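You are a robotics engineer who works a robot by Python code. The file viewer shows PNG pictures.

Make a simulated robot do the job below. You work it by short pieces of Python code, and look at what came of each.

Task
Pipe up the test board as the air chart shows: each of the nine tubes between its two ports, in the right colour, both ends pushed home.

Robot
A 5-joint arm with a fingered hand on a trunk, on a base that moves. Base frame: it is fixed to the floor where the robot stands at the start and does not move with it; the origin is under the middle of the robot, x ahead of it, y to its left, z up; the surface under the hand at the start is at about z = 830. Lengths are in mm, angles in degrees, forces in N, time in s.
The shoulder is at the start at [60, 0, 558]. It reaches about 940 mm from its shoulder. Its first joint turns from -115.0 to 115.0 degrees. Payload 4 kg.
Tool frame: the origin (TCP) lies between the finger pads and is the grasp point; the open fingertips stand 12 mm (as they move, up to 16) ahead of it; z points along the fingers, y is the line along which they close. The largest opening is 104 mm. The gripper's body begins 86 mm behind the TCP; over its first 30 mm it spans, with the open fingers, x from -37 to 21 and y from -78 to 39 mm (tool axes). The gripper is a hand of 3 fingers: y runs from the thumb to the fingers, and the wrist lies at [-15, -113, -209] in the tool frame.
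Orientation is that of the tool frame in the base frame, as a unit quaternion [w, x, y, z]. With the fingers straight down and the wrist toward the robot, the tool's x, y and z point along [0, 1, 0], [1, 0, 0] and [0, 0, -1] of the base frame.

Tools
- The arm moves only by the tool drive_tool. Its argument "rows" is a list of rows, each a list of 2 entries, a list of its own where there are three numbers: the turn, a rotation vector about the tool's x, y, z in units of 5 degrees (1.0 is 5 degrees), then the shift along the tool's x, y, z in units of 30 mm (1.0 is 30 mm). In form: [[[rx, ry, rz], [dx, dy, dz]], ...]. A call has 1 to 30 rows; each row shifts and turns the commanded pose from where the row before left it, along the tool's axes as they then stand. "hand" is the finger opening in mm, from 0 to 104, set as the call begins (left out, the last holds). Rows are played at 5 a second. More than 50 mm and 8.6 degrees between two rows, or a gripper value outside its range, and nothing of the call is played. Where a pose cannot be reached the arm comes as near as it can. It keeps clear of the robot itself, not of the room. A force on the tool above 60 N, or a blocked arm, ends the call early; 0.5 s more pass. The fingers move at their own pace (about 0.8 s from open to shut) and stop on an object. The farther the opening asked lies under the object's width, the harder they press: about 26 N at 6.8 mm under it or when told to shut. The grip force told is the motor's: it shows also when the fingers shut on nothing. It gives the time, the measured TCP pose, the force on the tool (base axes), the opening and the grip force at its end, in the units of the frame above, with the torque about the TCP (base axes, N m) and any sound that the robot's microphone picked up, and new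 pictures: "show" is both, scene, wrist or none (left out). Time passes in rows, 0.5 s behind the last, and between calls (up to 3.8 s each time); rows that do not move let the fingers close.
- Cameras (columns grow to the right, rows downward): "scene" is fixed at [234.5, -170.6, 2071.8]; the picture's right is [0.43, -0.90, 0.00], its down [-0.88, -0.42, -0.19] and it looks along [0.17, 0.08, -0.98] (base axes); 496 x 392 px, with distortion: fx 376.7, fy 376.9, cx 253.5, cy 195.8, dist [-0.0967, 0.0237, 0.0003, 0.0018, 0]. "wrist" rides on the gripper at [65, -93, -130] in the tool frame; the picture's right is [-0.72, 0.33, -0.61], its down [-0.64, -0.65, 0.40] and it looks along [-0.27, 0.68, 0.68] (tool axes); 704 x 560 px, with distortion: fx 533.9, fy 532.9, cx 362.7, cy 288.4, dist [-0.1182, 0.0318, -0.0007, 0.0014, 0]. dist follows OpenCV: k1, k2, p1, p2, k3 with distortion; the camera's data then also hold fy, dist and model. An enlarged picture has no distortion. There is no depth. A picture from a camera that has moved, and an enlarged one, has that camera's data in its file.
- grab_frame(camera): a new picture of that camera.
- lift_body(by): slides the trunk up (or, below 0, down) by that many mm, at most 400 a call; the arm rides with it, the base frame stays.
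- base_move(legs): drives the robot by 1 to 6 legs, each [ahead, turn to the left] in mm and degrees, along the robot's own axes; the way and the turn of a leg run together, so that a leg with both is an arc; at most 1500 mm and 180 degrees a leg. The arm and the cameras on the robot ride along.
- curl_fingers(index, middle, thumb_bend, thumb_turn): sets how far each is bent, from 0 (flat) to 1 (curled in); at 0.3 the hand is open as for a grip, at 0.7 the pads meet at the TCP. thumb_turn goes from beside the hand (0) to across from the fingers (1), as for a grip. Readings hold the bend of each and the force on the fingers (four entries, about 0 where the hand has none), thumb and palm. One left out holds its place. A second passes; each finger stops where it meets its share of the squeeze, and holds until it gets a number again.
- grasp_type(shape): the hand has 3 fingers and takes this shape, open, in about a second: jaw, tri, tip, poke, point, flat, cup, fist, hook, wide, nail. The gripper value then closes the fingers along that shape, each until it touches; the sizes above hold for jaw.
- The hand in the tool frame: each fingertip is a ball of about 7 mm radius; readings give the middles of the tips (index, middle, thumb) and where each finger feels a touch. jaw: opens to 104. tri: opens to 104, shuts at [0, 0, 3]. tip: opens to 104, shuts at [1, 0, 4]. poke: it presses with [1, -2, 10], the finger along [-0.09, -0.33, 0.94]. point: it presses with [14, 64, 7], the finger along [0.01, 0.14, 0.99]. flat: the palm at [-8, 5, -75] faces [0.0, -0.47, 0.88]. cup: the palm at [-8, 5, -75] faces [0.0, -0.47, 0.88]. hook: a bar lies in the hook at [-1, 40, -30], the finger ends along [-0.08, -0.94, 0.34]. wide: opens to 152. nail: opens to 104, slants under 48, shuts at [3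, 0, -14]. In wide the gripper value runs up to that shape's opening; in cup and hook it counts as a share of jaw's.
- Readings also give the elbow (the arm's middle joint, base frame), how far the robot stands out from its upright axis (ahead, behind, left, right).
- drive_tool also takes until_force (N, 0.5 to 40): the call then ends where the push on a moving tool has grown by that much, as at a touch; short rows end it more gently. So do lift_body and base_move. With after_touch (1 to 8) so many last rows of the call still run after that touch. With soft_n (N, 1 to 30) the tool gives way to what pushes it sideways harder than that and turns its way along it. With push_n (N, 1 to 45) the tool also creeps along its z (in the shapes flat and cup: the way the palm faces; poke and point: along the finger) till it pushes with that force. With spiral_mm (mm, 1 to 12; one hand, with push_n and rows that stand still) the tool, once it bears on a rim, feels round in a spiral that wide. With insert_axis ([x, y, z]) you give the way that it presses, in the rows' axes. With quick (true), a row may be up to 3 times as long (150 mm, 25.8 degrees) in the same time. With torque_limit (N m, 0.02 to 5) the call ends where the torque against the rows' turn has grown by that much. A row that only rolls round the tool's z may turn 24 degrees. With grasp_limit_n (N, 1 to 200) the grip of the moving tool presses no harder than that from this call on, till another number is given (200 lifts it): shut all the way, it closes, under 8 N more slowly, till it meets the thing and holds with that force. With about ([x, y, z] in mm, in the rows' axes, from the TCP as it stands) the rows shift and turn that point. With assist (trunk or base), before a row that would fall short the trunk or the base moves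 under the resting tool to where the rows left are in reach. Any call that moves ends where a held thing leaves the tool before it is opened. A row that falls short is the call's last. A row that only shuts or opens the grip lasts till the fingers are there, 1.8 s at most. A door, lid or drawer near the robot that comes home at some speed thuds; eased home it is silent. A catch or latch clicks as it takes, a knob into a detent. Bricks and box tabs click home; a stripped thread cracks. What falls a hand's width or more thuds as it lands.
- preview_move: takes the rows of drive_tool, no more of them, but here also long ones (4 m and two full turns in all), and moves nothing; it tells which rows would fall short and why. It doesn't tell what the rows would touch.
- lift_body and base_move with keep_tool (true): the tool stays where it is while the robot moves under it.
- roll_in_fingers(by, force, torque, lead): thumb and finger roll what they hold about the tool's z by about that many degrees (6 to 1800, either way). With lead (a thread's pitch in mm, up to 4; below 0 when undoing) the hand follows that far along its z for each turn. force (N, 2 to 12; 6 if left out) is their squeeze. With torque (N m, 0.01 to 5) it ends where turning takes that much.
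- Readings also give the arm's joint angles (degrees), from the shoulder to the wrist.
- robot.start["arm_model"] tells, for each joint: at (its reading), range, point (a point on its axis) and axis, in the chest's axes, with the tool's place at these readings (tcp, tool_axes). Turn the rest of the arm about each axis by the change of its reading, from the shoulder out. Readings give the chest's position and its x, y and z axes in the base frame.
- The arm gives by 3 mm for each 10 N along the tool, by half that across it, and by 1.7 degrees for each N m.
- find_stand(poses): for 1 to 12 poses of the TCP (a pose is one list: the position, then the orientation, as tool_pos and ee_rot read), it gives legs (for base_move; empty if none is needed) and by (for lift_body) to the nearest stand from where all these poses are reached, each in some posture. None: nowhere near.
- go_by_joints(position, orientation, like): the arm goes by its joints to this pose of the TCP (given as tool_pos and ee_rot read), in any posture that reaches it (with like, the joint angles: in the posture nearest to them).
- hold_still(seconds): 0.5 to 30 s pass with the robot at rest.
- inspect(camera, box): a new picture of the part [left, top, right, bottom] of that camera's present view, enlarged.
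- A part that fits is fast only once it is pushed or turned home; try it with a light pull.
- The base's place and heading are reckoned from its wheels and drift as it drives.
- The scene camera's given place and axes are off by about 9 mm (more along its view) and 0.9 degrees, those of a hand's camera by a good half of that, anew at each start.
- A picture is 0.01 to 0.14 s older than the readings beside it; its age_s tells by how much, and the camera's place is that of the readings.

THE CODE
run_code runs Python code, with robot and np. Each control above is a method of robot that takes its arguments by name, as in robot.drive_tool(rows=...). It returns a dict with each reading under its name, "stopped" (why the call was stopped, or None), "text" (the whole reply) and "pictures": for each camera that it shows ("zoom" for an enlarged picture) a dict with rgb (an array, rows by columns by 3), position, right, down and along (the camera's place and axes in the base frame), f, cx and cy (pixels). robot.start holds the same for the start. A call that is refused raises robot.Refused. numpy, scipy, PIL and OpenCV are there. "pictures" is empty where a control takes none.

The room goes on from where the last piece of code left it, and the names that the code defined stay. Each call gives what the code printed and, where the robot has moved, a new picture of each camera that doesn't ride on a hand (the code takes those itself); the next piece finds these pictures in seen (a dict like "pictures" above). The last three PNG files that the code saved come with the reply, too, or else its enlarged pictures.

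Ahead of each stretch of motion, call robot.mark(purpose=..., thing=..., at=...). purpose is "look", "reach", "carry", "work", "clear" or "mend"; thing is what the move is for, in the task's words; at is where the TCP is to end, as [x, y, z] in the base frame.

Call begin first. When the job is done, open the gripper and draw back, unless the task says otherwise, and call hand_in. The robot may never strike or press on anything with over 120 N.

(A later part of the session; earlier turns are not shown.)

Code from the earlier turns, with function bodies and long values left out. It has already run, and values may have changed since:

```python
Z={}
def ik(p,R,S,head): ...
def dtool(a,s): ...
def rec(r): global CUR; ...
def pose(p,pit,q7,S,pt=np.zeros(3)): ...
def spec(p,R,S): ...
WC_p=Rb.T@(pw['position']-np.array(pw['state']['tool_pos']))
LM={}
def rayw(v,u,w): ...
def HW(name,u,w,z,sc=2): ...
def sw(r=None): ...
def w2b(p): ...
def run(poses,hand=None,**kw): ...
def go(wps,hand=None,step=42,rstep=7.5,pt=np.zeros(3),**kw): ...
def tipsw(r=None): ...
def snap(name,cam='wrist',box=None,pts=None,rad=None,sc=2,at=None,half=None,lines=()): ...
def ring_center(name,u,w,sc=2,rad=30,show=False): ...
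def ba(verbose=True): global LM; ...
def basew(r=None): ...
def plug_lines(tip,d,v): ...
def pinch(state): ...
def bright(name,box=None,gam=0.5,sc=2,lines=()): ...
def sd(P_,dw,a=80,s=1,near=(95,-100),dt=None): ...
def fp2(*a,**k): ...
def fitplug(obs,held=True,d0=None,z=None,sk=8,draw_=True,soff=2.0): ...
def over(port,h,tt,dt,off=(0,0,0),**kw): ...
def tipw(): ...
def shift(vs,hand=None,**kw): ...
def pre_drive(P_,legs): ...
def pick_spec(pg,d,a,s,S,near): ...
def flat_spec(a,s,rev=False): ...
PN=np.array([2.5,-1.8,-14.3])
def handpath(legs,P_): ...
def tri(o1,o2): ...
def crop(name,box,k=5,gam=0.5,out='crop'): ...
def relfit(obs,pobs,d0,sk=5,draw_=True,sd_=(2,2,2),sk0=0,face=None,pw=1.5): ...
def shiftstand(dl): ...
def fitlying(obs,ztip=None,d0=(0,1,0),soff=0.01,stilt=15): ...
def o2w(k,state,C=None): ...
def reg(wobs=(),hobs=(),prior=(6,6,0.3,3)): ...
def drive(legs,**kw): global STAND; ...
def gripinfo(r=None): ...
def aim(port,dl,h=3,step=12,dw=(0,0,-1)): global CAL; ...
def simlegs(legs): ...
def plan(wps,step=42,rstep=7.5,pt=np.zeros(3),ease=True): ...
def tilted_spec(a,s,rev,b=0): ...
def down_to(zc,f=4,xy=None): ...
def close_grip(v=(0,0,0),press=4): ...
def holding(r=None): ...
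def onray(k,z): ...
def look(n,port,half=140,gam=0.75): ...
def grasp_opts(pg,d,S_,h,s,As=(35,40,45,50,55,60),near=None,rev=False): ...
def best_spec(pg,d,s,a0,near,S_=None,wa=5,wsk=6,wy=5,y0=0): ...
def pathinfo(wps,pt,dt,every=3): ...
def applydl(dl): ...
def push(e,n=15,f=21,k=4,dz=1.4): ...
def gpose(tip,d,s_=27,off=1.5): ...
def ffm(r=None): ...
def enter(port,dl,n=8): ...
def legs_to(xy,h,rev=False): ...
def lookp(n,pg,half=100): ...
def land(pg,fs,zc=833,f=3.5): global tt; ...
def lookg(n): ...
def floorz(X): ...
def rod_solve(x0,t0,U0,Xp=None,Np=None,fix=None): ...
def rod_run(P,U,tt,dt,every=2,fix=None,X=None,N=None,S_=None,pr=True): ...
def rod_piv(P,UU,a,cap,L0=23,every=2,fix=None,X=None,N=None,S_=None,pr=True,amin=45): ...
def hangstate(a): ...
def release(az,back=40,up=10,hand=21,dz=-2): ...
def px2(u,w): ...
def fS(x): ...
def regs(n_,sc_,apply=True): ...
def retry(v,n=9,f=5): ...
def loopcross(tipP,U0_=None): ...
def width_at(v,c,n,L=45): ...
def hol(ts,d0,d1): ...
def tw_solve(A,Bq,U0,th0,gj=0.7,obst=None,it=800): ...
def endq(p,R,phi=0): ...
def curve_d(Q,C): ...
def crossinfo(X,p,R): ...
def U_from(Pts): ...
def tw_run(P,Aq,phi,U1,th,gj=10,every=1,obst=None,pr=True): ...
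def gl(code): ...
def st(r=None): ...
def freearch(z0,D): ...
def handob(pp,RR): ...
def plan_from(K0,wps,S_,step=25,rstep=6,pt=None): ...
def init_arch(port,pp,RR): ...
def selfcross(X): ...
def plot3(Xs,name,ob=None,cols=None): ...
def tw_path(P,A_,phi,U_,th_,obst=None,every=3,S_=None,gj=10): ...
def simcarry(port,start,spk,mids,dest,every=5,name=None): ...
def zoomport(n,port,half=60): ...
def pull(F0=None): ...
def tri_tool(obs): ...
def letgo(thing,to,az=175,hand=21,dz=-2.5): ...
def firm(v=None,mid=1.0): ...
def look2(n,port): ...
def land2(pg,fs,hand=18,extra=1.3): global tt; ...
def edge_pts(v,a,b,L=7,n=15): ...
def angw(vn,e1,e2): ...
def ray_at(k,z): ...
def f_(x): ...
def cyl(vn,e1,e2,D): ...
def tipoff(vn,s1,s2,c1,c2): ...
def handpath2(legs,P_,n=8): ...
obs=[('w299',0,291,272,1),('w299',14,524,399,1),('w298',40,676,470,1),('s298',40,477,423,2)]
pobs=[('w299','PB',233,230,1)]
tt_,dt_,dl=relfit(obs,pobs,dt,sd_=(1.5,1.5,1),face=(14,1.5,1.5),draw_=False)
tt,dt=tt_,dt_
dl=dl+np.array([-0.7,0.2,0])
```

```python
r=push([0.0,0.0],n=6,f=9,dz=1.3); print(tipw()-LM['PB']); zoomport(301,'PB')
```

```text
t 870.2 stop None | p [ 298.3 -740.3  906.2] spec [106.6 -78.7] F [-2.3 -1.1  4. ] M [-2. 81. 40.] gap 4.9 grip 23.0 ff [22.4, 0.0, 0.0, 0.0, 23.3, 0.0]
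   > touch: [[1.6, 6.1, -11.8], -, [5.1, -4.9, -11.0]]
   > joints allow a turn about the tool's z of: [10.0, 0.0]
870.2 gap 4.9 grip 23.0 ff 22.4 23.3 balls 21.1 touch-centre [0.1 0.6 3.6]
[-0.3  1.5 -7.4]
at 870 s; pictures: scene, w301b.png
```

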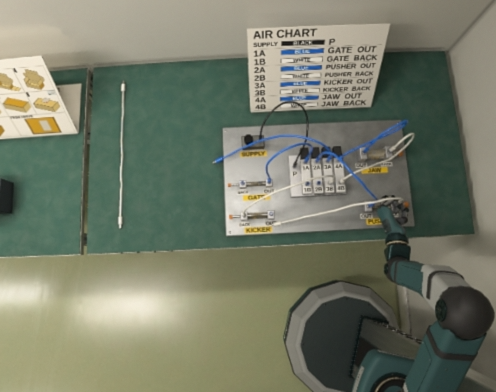

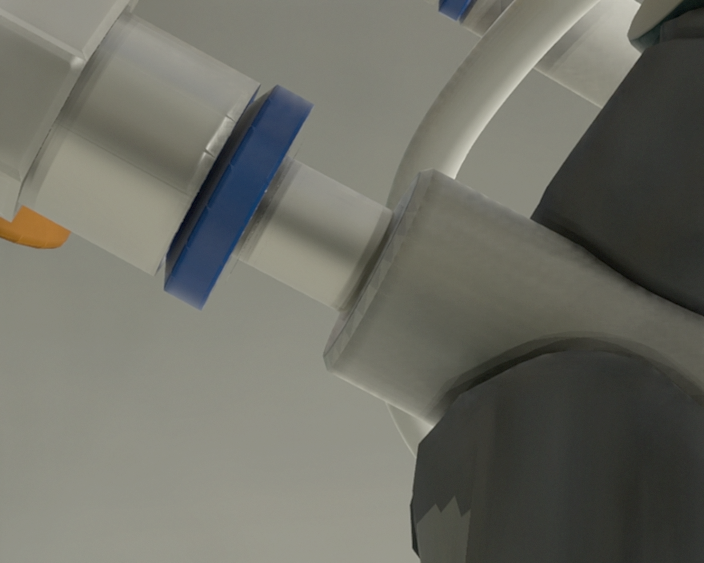

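```python
r=push([-1.0,-0.8],n=11,f=18); print(tipw()-LM['PB']); zoomport(302,'PB')
```

```text
t 872.8 stop None | p [ 298.7 -741.2  896.9] spec [105.9 -78.4] F [-1.6  0.9 19.4] M [171. 146. -10.] gap 5.2 grip 24.7 ff [25.3, 0.1, 0.1, 0.0, 23.7, 0.0]
   > touch: [[2.1, 5.5, -12.0], -, [1.2, -4.5, -12.1]]
   > joints allow a turn about the tool's z of: [10.0, 0.0]
   > heard: snap
872.8 gap 5.2 grip 24.7 ff 25.3 23.7 balls 21.6 touch-centre [-0.2  0.6  3. ]
[  0.4   0.7 -16.7]
at 873 s; pictures: scene, w302b.png
```

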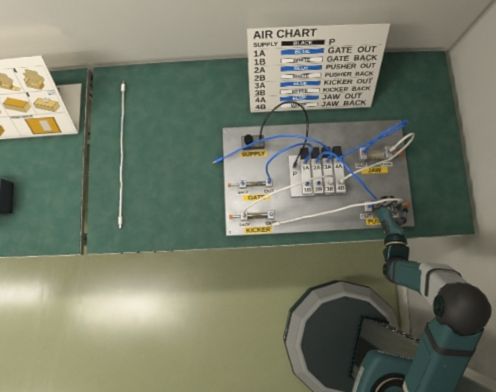

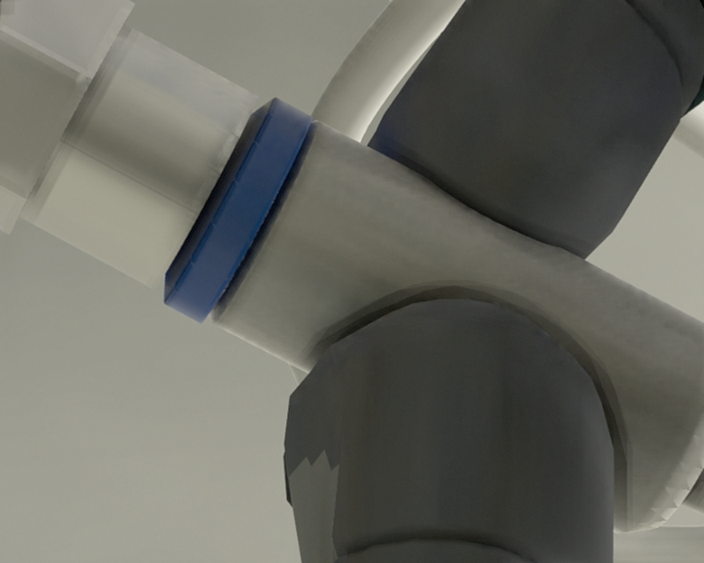

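```python
r=pull(F0=15); gripinfo(); zoomport(303,'PB'); snap('s303','scene',at=[258,-355,850],half=22); snap('s304','scene',at=[300,-530,930],half=80)
```

```text
t 873.9 stop None | p [ 298.  -741.5  898. ] spec [106.3 -78.9] F [-1.3  0.3 -6.6] M [-65. -78. -10.] gap 5.2 grip 22.7 ff [23.5, 0.0, 0.0, 0.1, 21.7, 0.1]
   > mean force: [-0.51, 1.17, -6.52]
   > touch: [[4.5, 5.9, -10.9], -, [4.2, -4.8, -12.1]]
   > joints allow a turn about the tool's z of: [10.0, 0.0]
873.9 gap 5.2 grip 22.7 ff 23.5 21.7 balls 19.4 touch-centre [ 1.2 -0.4  3.5]
at 874 s; pictures: scene, w303b.png, s303.png, s304.png
```

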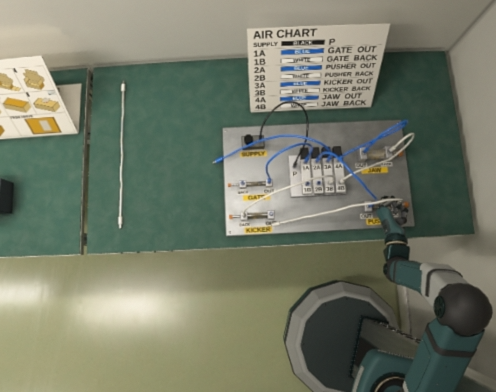

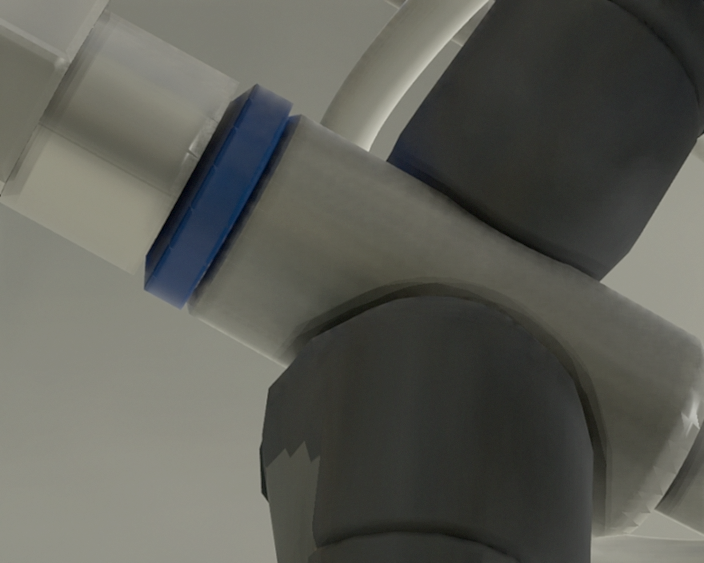

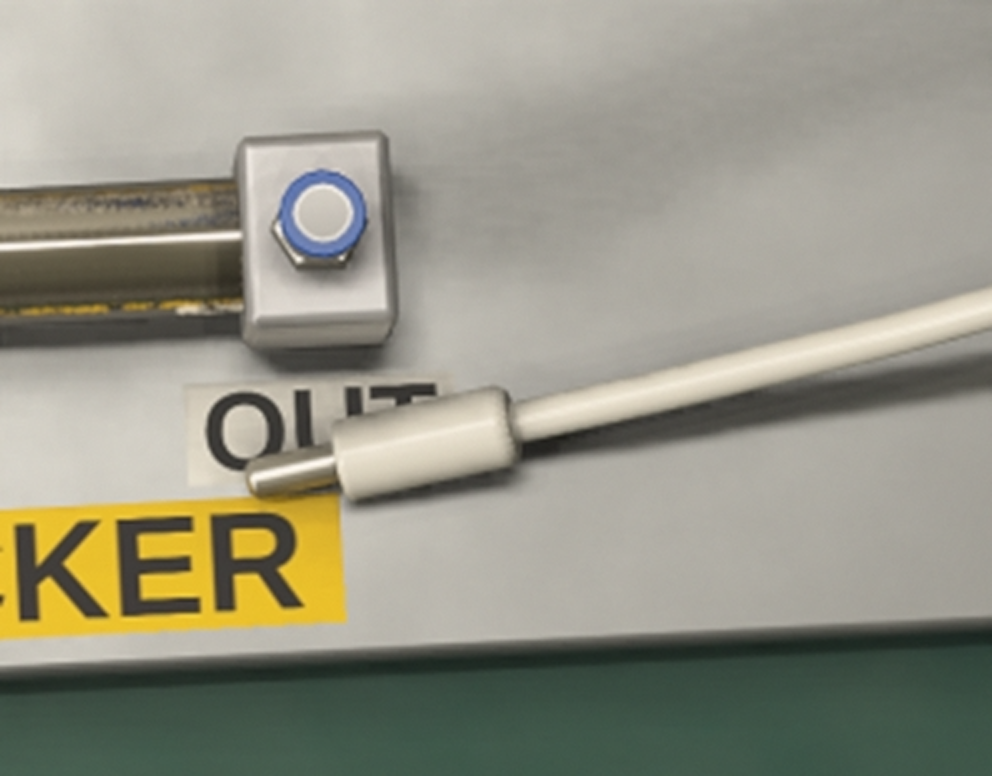

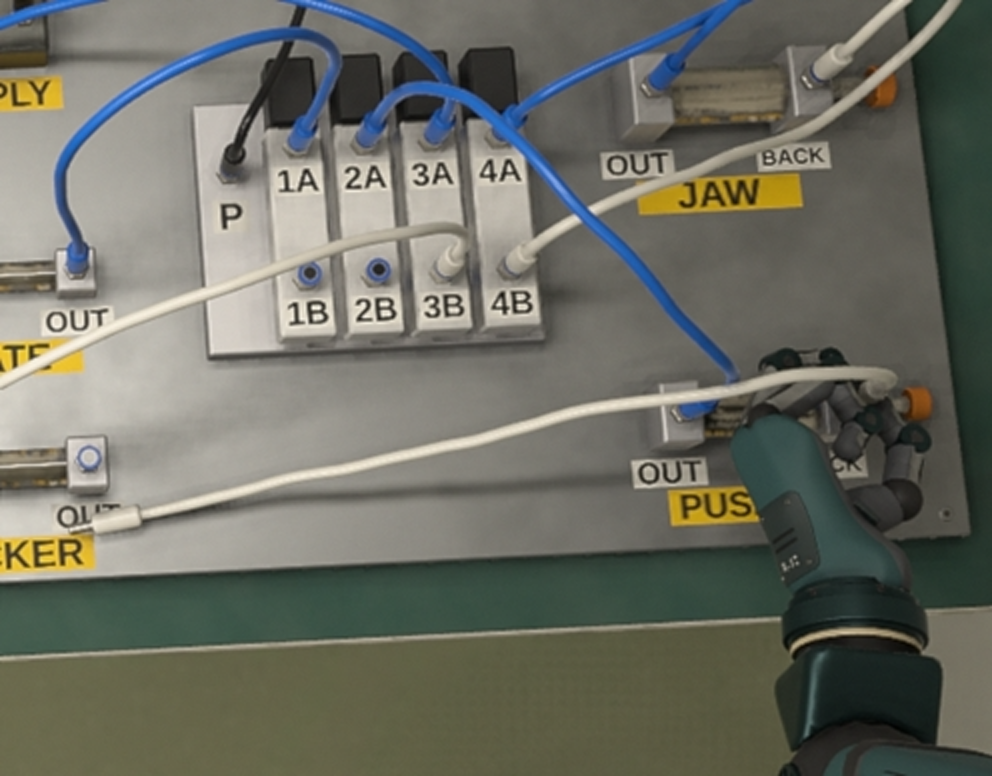

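```python
tip,d=fitlying([('s303',0,251,479,2),('s303',14,343,461,2),('s303',40,517,424,2)],ztip=838,d0=(-0.2,0.95,-0.2),stilt=25)
print('block top',[np.round(HW('s303',u,w,866),1).tolist() for u,w in [(245,138),(385,131),(395,313),(250,320)]])
S=sw()[2]; hd=sw()[3]; pg=tip-30.5*d; print(pg)
FG=np.array([[3,15.5,-13,7],[3,24,-13.5,7.5],[3,33,-14,10],[4,41,-22,8],[5,49,-30,11],[2,-16,-14,7],[2,-36,-27,11],[-10,0,-32,11],[-10,-4,-47,8],[-10,26,-27,11]])
for f in [(139,28),(138,35),(137,42),(136,48),(134,42),(140,42)]:
    pp,RR=pose(pg,*f,S,PN); q=RR.T@d; H=pp+FG[:,:3]@RR.T
    e=np.maximum(np.maximum(np.array([268,-340,838])-H,H-np.array([294,-318,868])),0)
    print(f,'a %.0f skew %.0f ytilt %.1f y az %.0f'%(np.degrees(np.arctan2(q[0],q[2])),np.degrees(np.arcsin(q[1])),np.degrees(np.arcsin(RR[2,1])),np.degrees(np.arctan2(RR[1,1],RR[0,1]))),ik(pp,RR,S,hd)[0],'gap',np.round(np.linalg.norm(e,axis=1)-FG[:,3])[:5],'cam',np.round(pp+RR@WC_p))
```

```text
cost 0.5 tip [ 246.9 -318.4  842.9] az 98.4 elev -4.5 centre [ 250.8 -345.1  845. ] woff [ 0.  0. -0.]
block top [[294.3, -319.4, 866.0], [294.3, -339.8, 866.0], [267.6, -339.6, 866.0], [267.7, -318.6, 866.0]]
[ 251.3 -348.5  845.3]
(139, 28) a 68 skew -5 ytilt 0.5 y az 4 [ 47.7  45.2 113.  -19.1  28. ] gap [-0. -1. -4. -1.  0.] cam [ 158. -330.  977.]
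(138, 35) a 63 skew -10 ytilt -0.5 y az -2 [ 47.9  45.4 113.9 -21.4  35. ] gap [ 1.  1. -1.  3.  5.] cam [ 163. -332.  980.]
(137, 42) a 58 skew -15 ytilt -2.0 y az -7 [ 48.   45.8 114.9 -23.6  42. ] gap [ 3.  3.  2.  8. 10.] cam [ 167. -335.  983.]
(136, 48) a 53 skew -19 ytilt -3.5 y az -11 [ 48.1  46.1 115.7 -25.8  48. ] gap [ 4.  5.  5. 12. 14.] cam [ 170. -339.  985.]
(134, 42) a 57 skew -15 ytilt 0.5 y az -7 [ 48.   46.4 116.2 -28.6  42. ] gap [ 3.  3.  2.  8. 10.] cam [ 160. -338.  979.]
(140, 42) a 59 skew -15 ytilt -4.6 y az -7 [ 48.   45.3 113.4 -18.7  42. ] gap [ 3.  3.  2.  8. 10.] cam [ 173. -332.  986.]
at 874 s; pictures: none, as the robot has not moved
```

```python
fs=(134.5,43.); pg=tip-31.5*d
p,R,S,hd=sw(); tt=PN.copy(); g=tipw(); pit,q7=spec(p,R,S)
robot.mark(purpose='clear',thing='white tube at PUSHER BACK',at=w2b(p+[-50,10,10]))
r=shift([[0,0,-2],[0,0,-2.5],[-1,0.7,-2.5],[-8,4.5,-1],[-20,9,2],[-42,10,8]],hand=21)
robot.mark(purpose='reach',thing='free plug of the white PUSHER BACK tube',at=w2b(pg))
wps=[([222,-690,930],112,-68),([208,-590,950],122,-35),([225,-435,928],131,18),(pg+[0,0,36],*fs)]
pathinfo(wps,PN,dtool(55,1),every=4)
r=go(wps,pt=PN,hand=17.5); lookp(305,pg)
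```

```text
t 875.7 stop None | p [ 256.9 -731.4  908.9] spec [106.4 -78.6] F [ 0.8 -0.7  0.1] M [ -1. -22. -40.] gap 22.0 grip 0.1 ff [0.1, 0.0, 0.1, 0.0, 0.1, 0.1]
   > joints allow a turn about the tool's z of: [10.0, 0.0]
pt [ 212.1 -642.9  943.4] spec [117. -53.] plug az 86 el -77 y az 39 el 9 cam [  57. -601.  967.] wr [  29. -627. 1074.] J [ 75.  26. 145. -53.]
pt [ 209.7 -546.9  948. ] spec [125. -20.] plug az 96 el -49 y az 25 el 16 cam [  67. -508. 1014.] wr [  48. -577. 1102.] J [ 65.  21. 141. -38.]
pt [ 222.7 -448.9  931.2] spec [130.  14.] plug az 91 el -24 y az 6 el 12 cam [ 104. -421. 1038.] wr [  82. -518. 1093.] J [ 56.  27. 133. -29.]
pt [ 251.4 -349.5  881.4] spec [134.  43.] plug az 82 el -6 y az -8 el -0 cam [ 162. -339. 1016.] wr [ 127. -444. 1044.] J [ 48.  41. 118. -24.]
pt [ 251.4 -349.5  881.4] spec [134.  43.] plug az 82 el -6 y az -8 el -0 cam [ 162. -339. 1016.] wr [ 127. -444. 1044.] J [ 48.  41. 118. -24.]
16 rows
t 880.0 stop None | p [ 248.7 -346.8  869.2] spec [134.6  42.4] F [0.7 0.4 0.6] M [-22.   1. -10.] gap 17.7 grip 0.0 ff [0.1, 0.1, 0.0, 0.0, 0.0, 0.1]
   > joints allow a turn about the tool's z of: [0.0, 0.0]
at 880 s; pictures: scene, w305b.png, s305.png
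```

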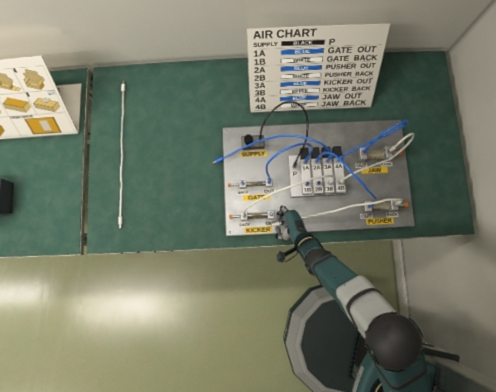

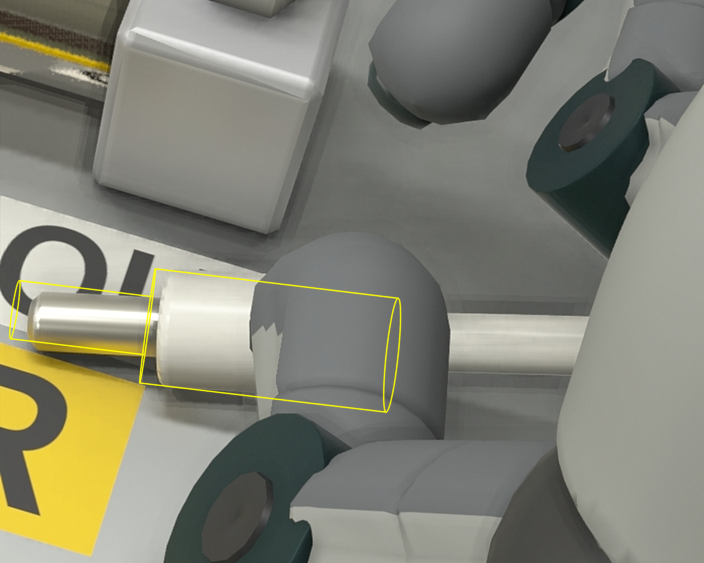

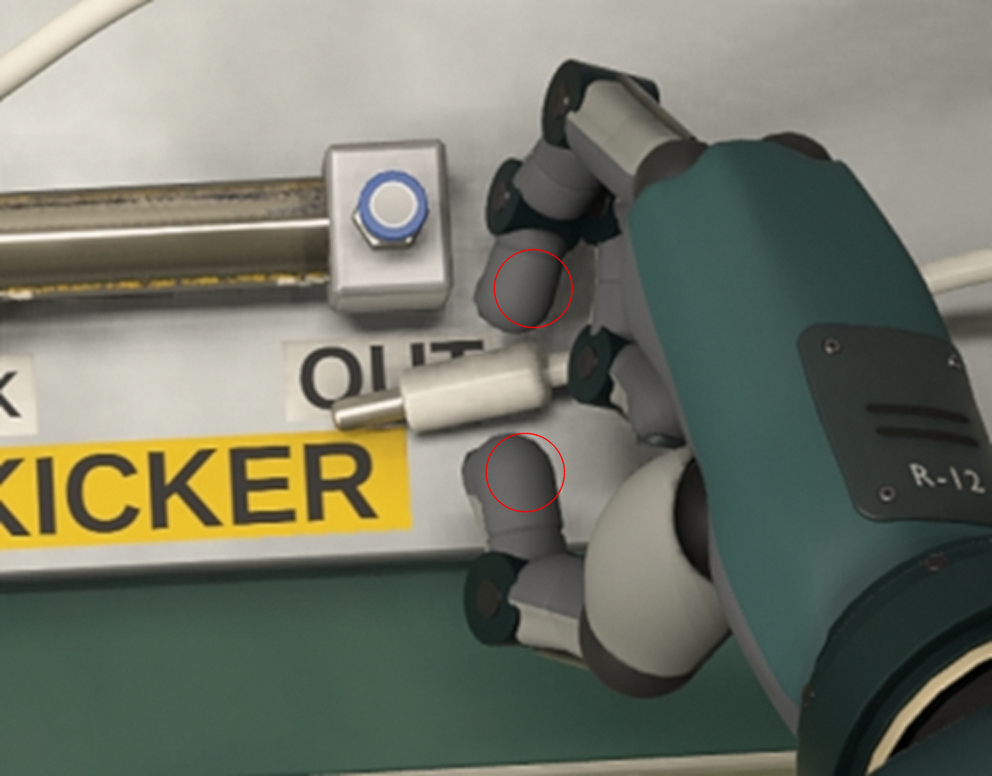

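```python
reg([],[('s305',0,514,293),('s305',2,512,473)],prior=(6,6,0.01,0.01))
tip,d=fitlying([('s305',0,336,414,2),('s305',14,407,402,2),('s305',40,548,376,2),('w305',0,33,320,1),('w305',14,162,329,1)],ztip=838,d0=d,stilt=25,soff=2)
print(cyl('w305',((175,275),(245,278)),((172,388),(245,392)),12))
pg=tip-30.5*d; print(pg,sw()[0]+sw()[1]@PN)
```

```text
reg: hand moved by [-0.4  2.8 -0. ] stand [-8.4  4.2 -0.  -2.8] res [ 1.  -0.7 -1.   0.7]
cost 2.1 tip [ 247.4 -318.5  841.1] az 96.4 elev -12.0 centre [ 250.3 -344.8  846.7] woff [-0.3  0.9 -0.3]
(array([ 252.3, -335.9,  839.7]), np.int64(7), np.int64(15))
[ 250.7 -348.2  847.4] [ 246.  -348.4  883. ]
at 880 s; pictures: none, as the robot has not moved
```

```python
tt=PN.copy(); g=tipw(); pg=pg+[-0.8,-0.5,0]
r=go([([pg[0],pg[1]-1,870],*fs),([pg[0],pg[1]-0.5,857],*fs)],pt=PN,step=10)
r=down_to(842,f=3,xy=pg); print(tipw(),tipsw()[[0,2]]); lookp(306,pg,half=90)
```

```text
t 881.4 stop None | p [ 252.  -344.   843.9] spec [134.3  43.1] F [-0.1 -0.  -0.3] M [-4. 14.  0.] gap 17.7 grip 0.1 ff [0.1, 0.0, 0.0, 0.0, 0.1, 0.0]
   > joints allow a turn about the tool's z of: [0.0, 0.0]
t 883.2 stop stopped in row 6: the force on the tool changed by as much as was asked; the commanded pose now lies on the row's line, as far along as the tool got | p [ 251.4 -344.7  830.6] spec [134.3  43. ] F [-0.6 -0.7  0.2] M [-23. -22. -10.] gap 18.1 grip 0.0 ff [0.6, 0.0, 0.1, 0.0, 0.3, 0.0]
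   > touch: [[-3.3, 19.2, -8.6], -, -]
   > joints allow a turn about the tool's z of: [0.0, 0.0]
   > stopped in row 6: the force on the tool changed by as much as was asked; the commanded pose now lies on the row's line, as far along as the tool got
[ 249.  -349.2  844.3] [[ 266.9 -351.5  844.3]
 [ 234.  -347.2  844.6]]
at 883 s; pictures: scene, w306b.png, s306.png
```

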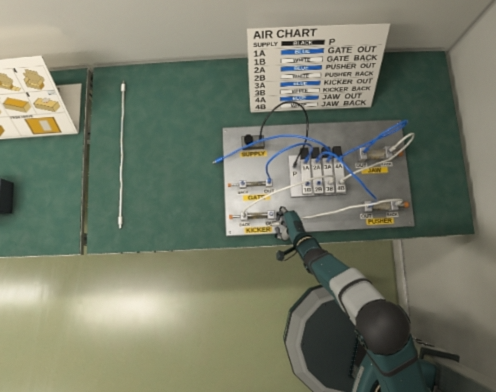

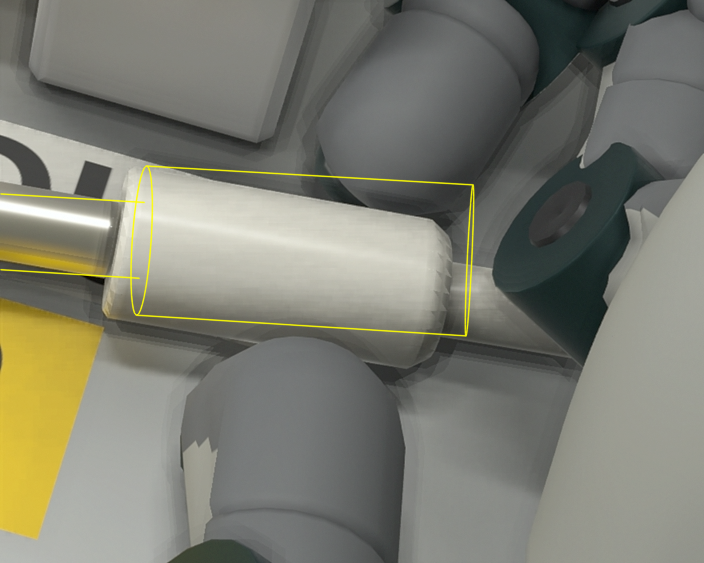

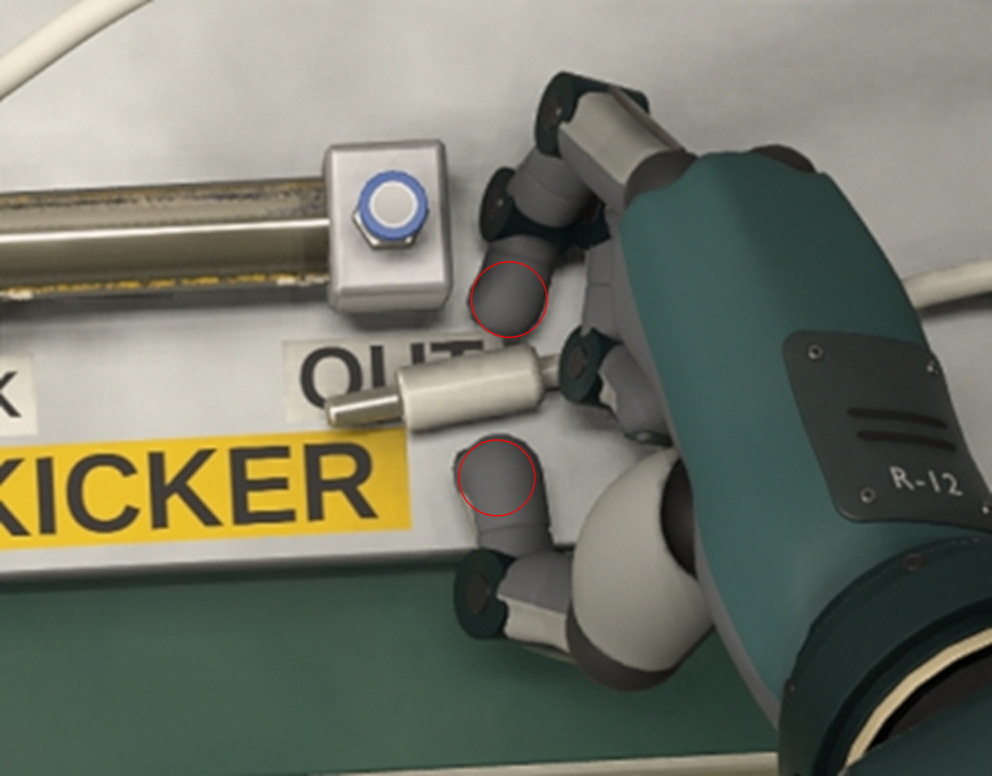

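```python
r=shift([[0.5,1.0,-0.7],[0.9,2.0,-1.5],[0.9,2.0,-1.5]],hand=9); gripinfo()
r=firm(); lookg(307)
```

```text
t 884.5 stop None | p [ 254.3 -342.6  831. ] spec [134.3  43.1] F [-0.9 -0.8  2. ] M [37. 26. 40.] gap 9.3 grip 6.6 ff [7.2, 0.0, 0.0, 0.0, 7.5, 0.0]
   > touch: [[3.6, 5.9, -13.0], -, [4.3, -7.0, -12.3]]
   > joints allow a turn about the tool's z of: [0.0, 0.0]
884.5 gap 9.3 grip 6.6 ff 7.2 7.5 balls 22.1 touch-centre [ 0.3 -0.7  3.5]
885.3 gap 7.2 grip 25.5 ff 21.5 21.5 balls 19.7 touch-centre [0.1 0.4 3.5]
886.2 gap 5.9 grip 22.1 ff 21.7 21.6 balls 20.7 touch-centre [3.2 0.9 5.2]
at 886 s; pictures: scene, w307b.png, s307.png
```

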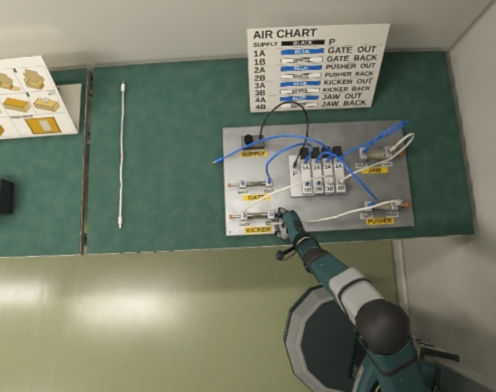

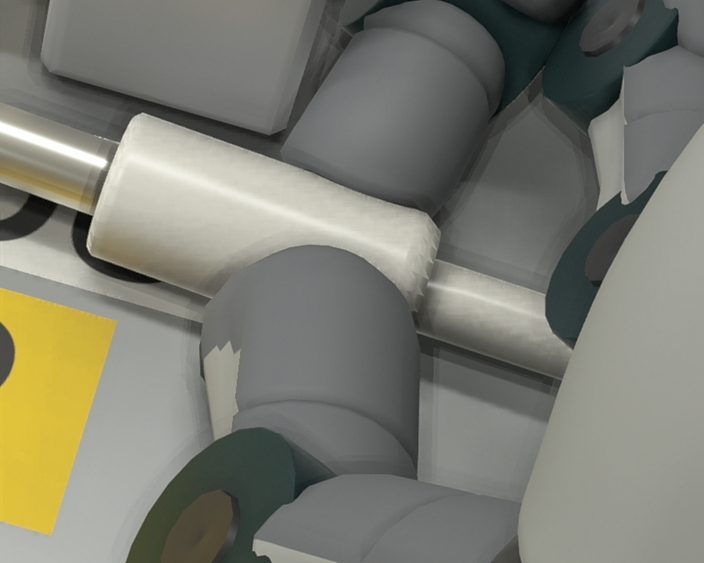

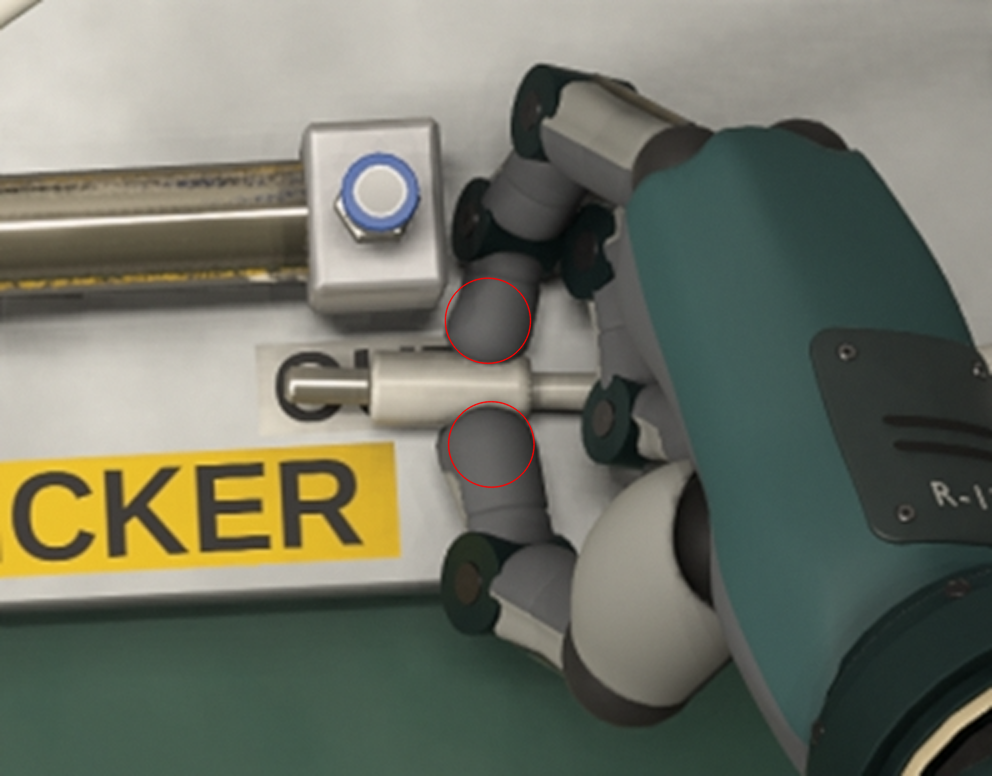

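```python
p,R,S,hd=sw(); dt=dtool(57,1); tt=pinch(CUR)+31*dt; tip=tipw(); print(tip, R@dt)
robot.mark(purpose='carry',thing='white PUSHER BACK tube to valve port 2B',at=w2b(LM['B2']+[10,0,50]))
hov=sd(LM['B2']+[-3,2,23],(0,0,-1),dt=dtool(62,1),near=(112,-72)); print(hov)
wps=[(tip+[-3,-8,32],134,36),([255,-375,915],128,0),([285,-445,925],119,-48),([330,-476,924],113,-69),hov]
pathinfo(wps,tt,dt,every=2)
r=go(wps,pt=tt,step=30,rstep=6.5); gripinfo()
look(308,'B2'); snap('w308a',sc=2,pts=np.array([LM[k] for k in ['B1','B2','B3','B4','A1','A2','A3']]),rad=6.2)
```

```text
[ 258.8 -311.2  841.5] [ 0.1  1.  -0.1]
(array([ 366.8, -483.6,  922. ]), np.float64(112.0202344870607), np.float64(-72.2556036279698))
pt [ 255.5 -325.9  883.3] spec [134.  31.] plug az 89 el -11 y az -0 el 5 cam [ 152. -347. 1017.] wr [ 127. -451. 1056.] J [ 49.  39. 119. -24.]
pt [ 255.1 -349.9  904.6] spec [131.  16.] plug az 96 el -21 y az 10 el 11 cam [ 139. -366. 1028.] wr [ 124. -465. 1082.] J [ 51.  34. 121. -24.]
pt [ 255.  -374.1  914.8] spec [128.   1.] plug az 101 el -31 y az 20 el 15 cam [ 127. -388. 1026.] wr [ 117. -478. 1094.] J [ 53.  31. 124. -27.]
pt [ 258.3 -396.1  919.7] spec [126. -14.] plug az 106 el -43 y az 32 el 16 cam [ 120. -409. 1018.] wr [ 114. -487. 1100.] J [ 54.  29. 125. -29.]
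pt [ 267.4 -417.5  923.2] spec [123. -29.] plug az 110 el -55 y az 42 el 15 cam [ 120. -432. 1008.] wr [ 113. -494. 1102.] J [ 55.  29. 126. -32.]
pt [ 280.6 -438.7  924.9] spec [120. -44.] plug az 113 el -68 y az 52 el 12 cam [ 126. -456.  995.] wr [ 114. -501. 1099.] J [ 55.  29. 126. -35.]
pt [ 298.9 -459.2  924.8] spec [116. -58.] plug az 108 el -81 y az 60 el 6 cam [ 139. -481.  978.] wr [ 116. -507. 1087.] J [ 56.  31. 126. -41.]
pt [ 350.4 -480.8  923. ] spec [112. -71.] plug az -19 el -86 y az 64 el 1 cam [ 186. -504.  960.] wr [ 151. -511. 1068.] J [ 58.  37. 119. -43.]
pt [ 366.8 -483.6  922. ] spec [112. -72.] plug az -26 el -85 y az 64 el -0 cam [ 202. -506.  958.] wr [ 166. -512. 1066.] J [ 59.  39. 116. -42.]
17 rows
t 890.8 stop None | p [ 377.  -487.8  951. ] spec [112.  -71.6] F [-0.5  0.3  0.6] M [ 13. -18. -10.] gap 5.8 grip 21.3 ff [21.3, 0.0, 0.0, 0.1, 20.4, 0.0]
   > touch: [[6.2, 5.9, -9.9], -, [6.2, -6.0, -9.7]]
   > joints allow a turn about the tool's z of: [0.0, 0.0]
890.8 gap 5.8 grip 21.3 ff 21.3 20.4 balls 19.4 touch-centre [2.5 0.1 4.6]
at 891 s; pictures: scene, w308b.png, s308.png, w308a.png
```

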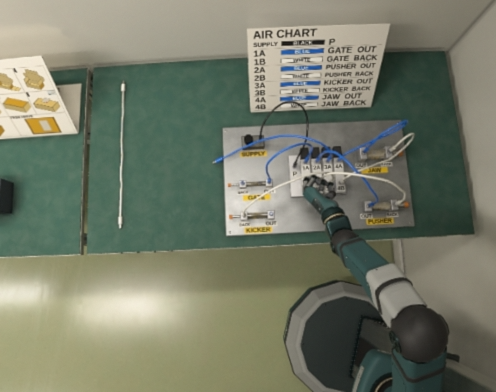

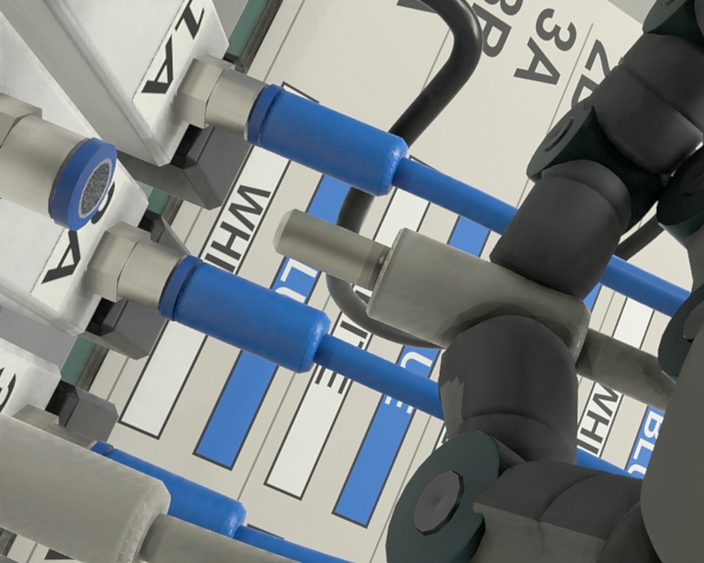

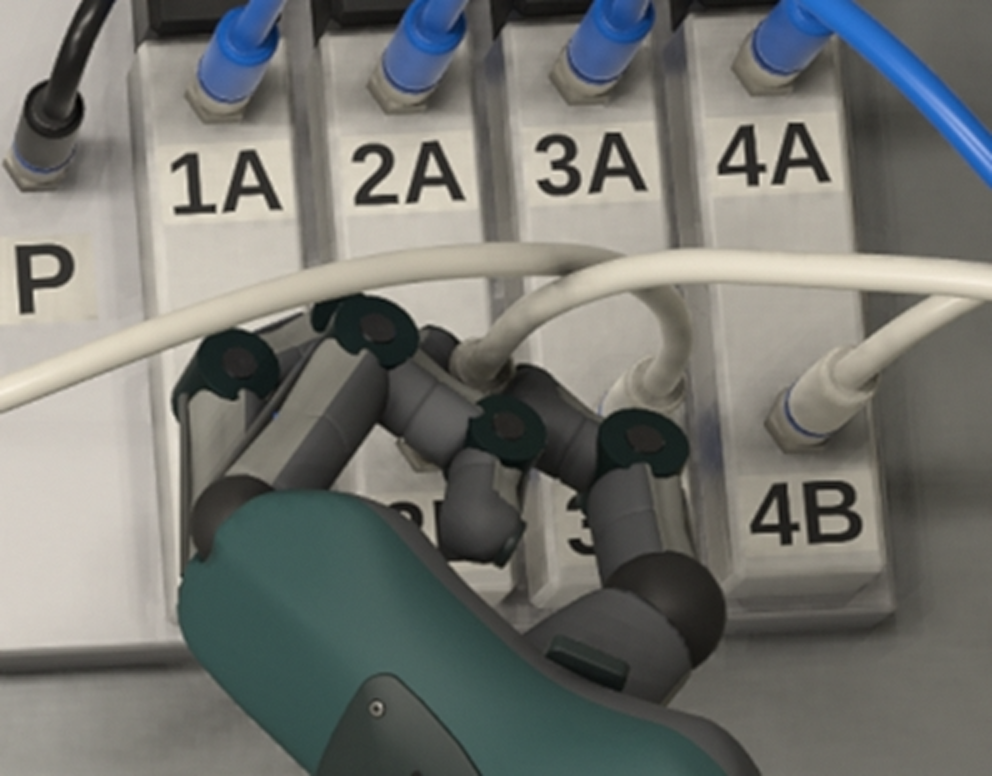

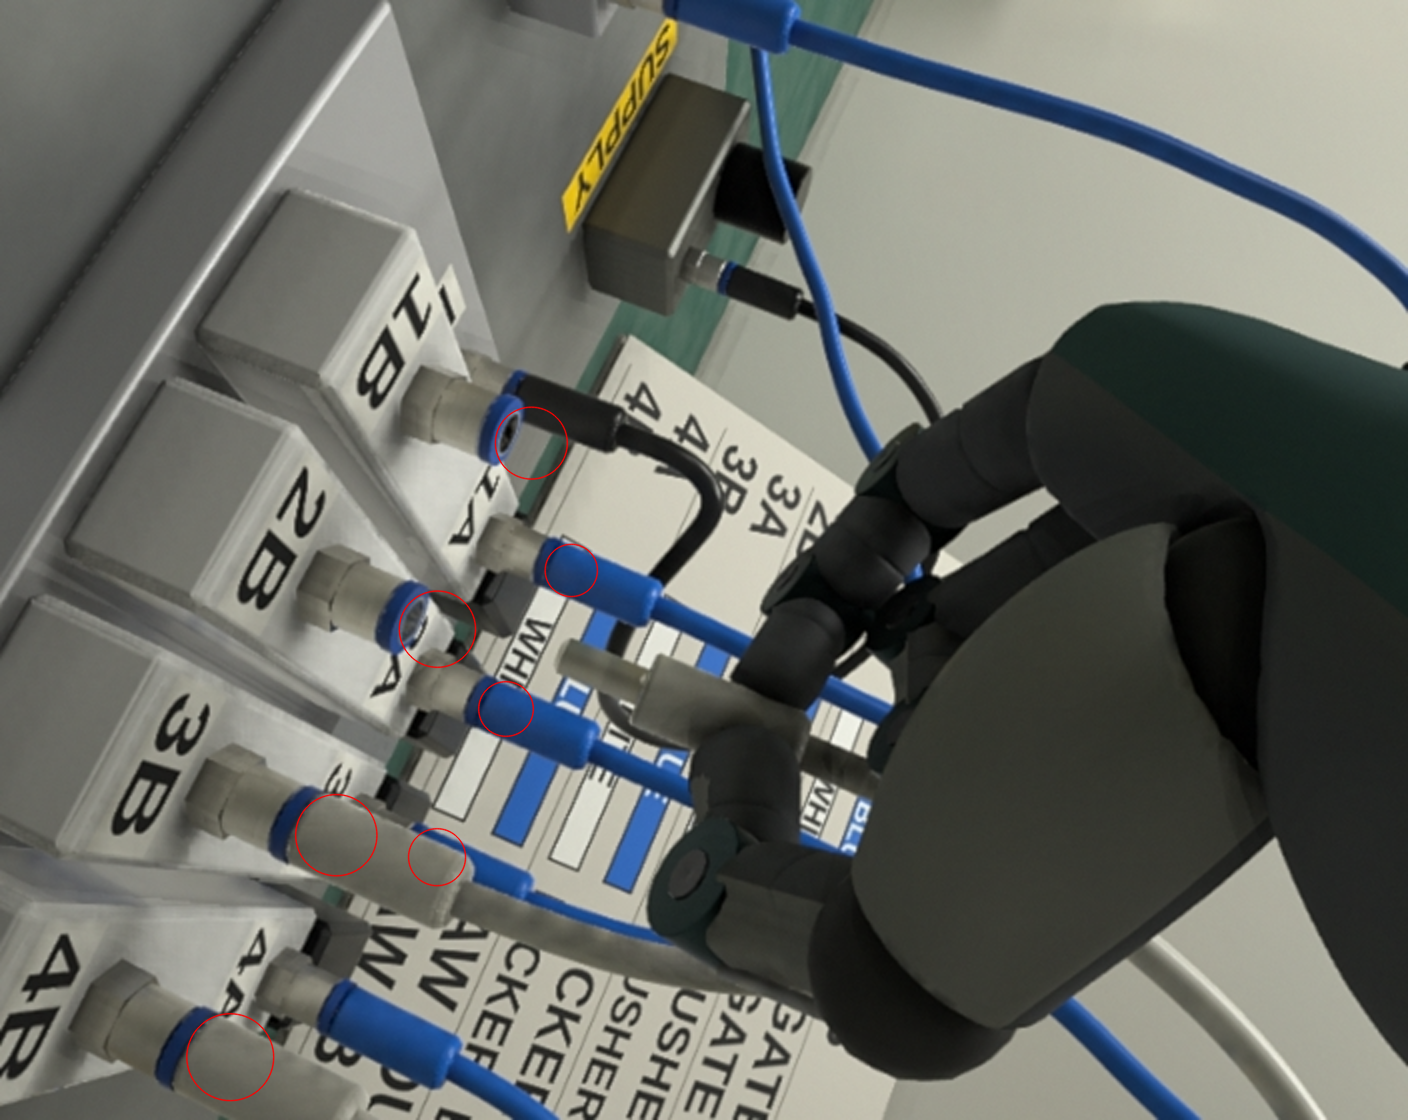

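```python
reg([('w308a',k,u,w,2) for k,u,w in [('B1',509,433),('B2',412,620),('B3',308,827),('B4',198,1051),('A1',555,564),('A2',489,702),('A4',345,1008)]],prior=(6,6,0.4,4))
p,R,S,hd=sw(); snap('w309',at=p+R@PN+R@dtool(60,1)*14,half=66,sc=None); bright('w309',sc=1,gam=0.7)
```

```text
reg: hand moved by [2.3 0.6 3.8] stand [-6.1  4.8 -0.   1. ] res [-0.2 -0.2 -0.  -0.1  0.1  0.1  0.5  0.1 -0.1 -0.2 -0.3  0.1 -0.   0.3]
at 891 s; pictures: w309b.png
```

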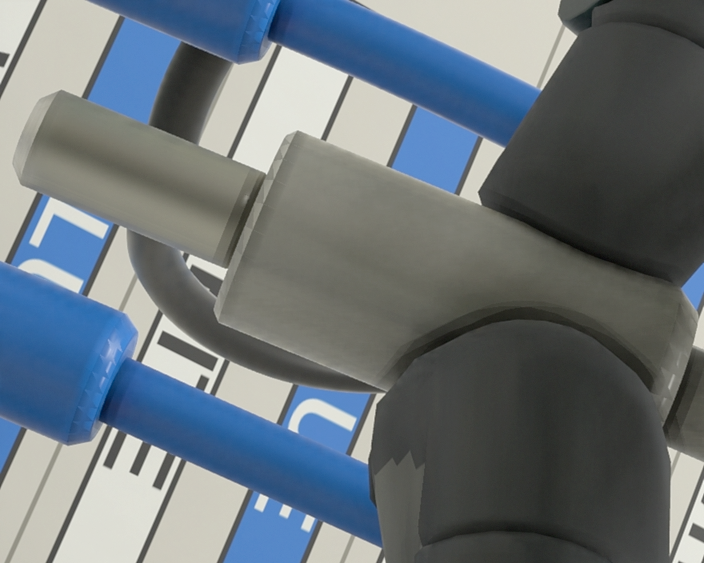

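```python
obs=[('w309',0,27,132,1),('w309',14,249,220,1),('w309',None,431,293,1),('w308',40,575,355,1),('s308',40,481,364,2)]
pobs=[('w308','B2',94,189,1)]
tt,dt,dl=relfit(obs,pobs,dtool(64,1),sd_=(1,1,1),face=(14,-0.5,2),draw_=True)
p,R,S,hd=sw()
# thumb knuckle (dark disc) from the two views
def tri(o1,o2):
    A=[];b=[]
    for vn,u,w,sc in (o1,o2):
        o,r_=rayw(Z[vn],(u+0.5)/sc-0.5,(w+0.5)/sc-0.5); M=np.eye(3)-np.outer(r_,r_); A.append(M); b.append(M@o)
    return np.linalg.lstsq(np.vstack(A),np.concatenate(b),rcond=None)[0]
k_=tri(('s308',640,452,2),('w308',470,510,1)); print('knuckle',k_,R.T@(k_-p))
w=sd(LM['B2']+[0,0,-14],(0,0,-1),dt=dt,near=(110,-72)); pp,RR=pose(w[0],w[1],w[2],S,tt); kk=pp+RR@(R.T@(k_-p)); print(w,kk,np.linalg.norm((kk-LM['B3'])[:2]))
```

```text
fit cost 9.6 tip-port [-5.9  3.7 25.6] sd [1.2 0.3 0.3] d [  -7.   -1. -100.] tilt 4.1 hand shift [-0.5  0.4  0. ] scale 1.009
  in tool: tip [33.9 -2.4  0.8] a 64.9 skew -2.9 pinch from tip 29.7 axis-pinch [ 0.9 -0.8 -2. ] face -2.1
knuckle [ 349.5 -507.5  960. ] [  3.6 -31.3 -18.1]
(array([ 369.8, -485.6,  885. ]), np.float64(107.93254414903654), np.float64(-71.90920666759774)) [ 352.2 -511.1  919. ] 20.55595940146121
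at 891 s; pictures: w309f.png, w308f.png, s308f.png
```

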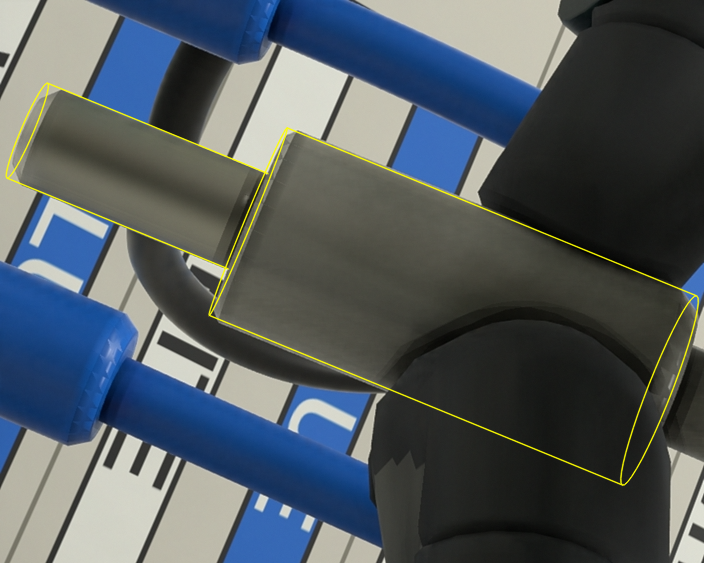

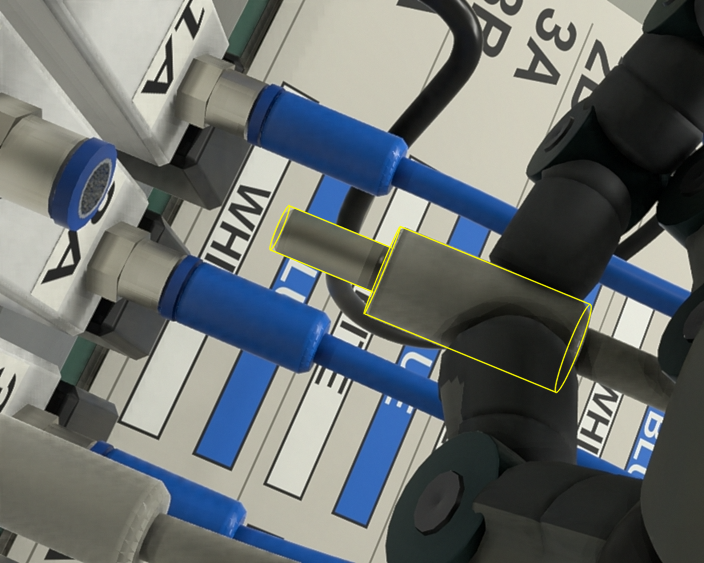

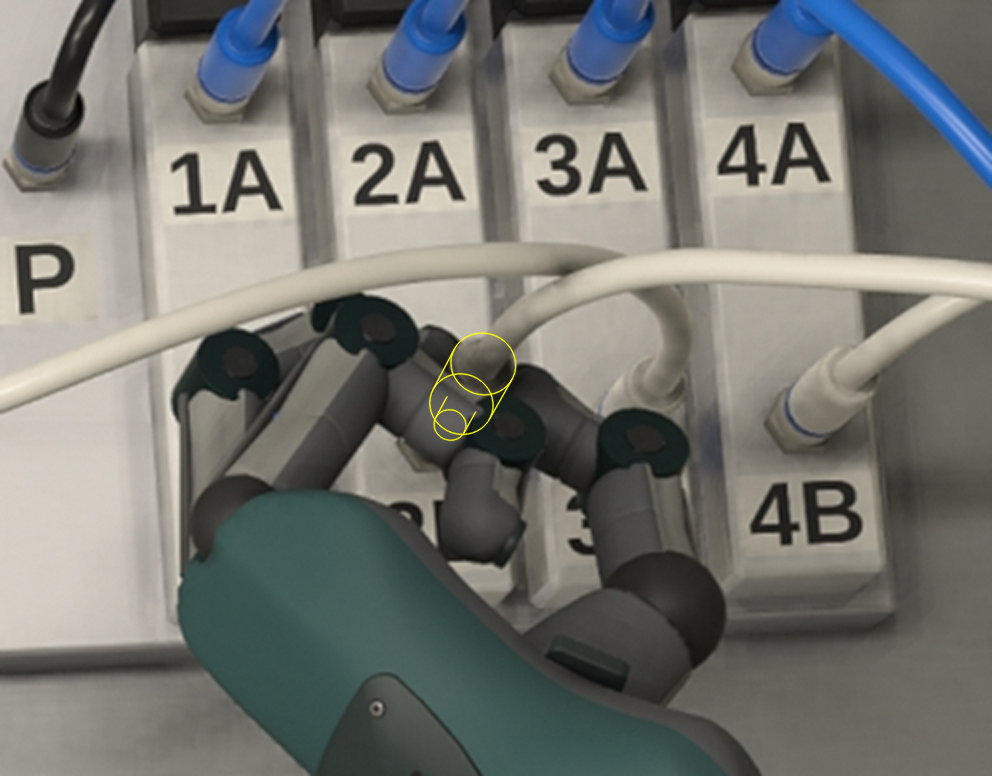

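```python
r=aim('B2',dl,3.5); look2(310,'B2'); zoomport(311,'B2')
```

```text
t 891.7 stop None | p [ 380.9 -491.2  935.1] spec [108.1 -72. ] F [0.1 0.8 0.1] M [-3. 36.  0.] gap 5.8 grip 20.9 ff [21.2, 0.1, 0.1, 0.0, 20.4, 0.1]
   > touch: [[6.8, 6.4, -9.7], -, [6.2, -5.3, -10.3]]
   > joints allow a turn about the tool's z of: [0.0, 0.0]
tip-port [-1.5 -0.3  5. ] port px [194.2 212.6]
at 892 s; pictures: scene, w310b.png, s310.png, w311b.png
```

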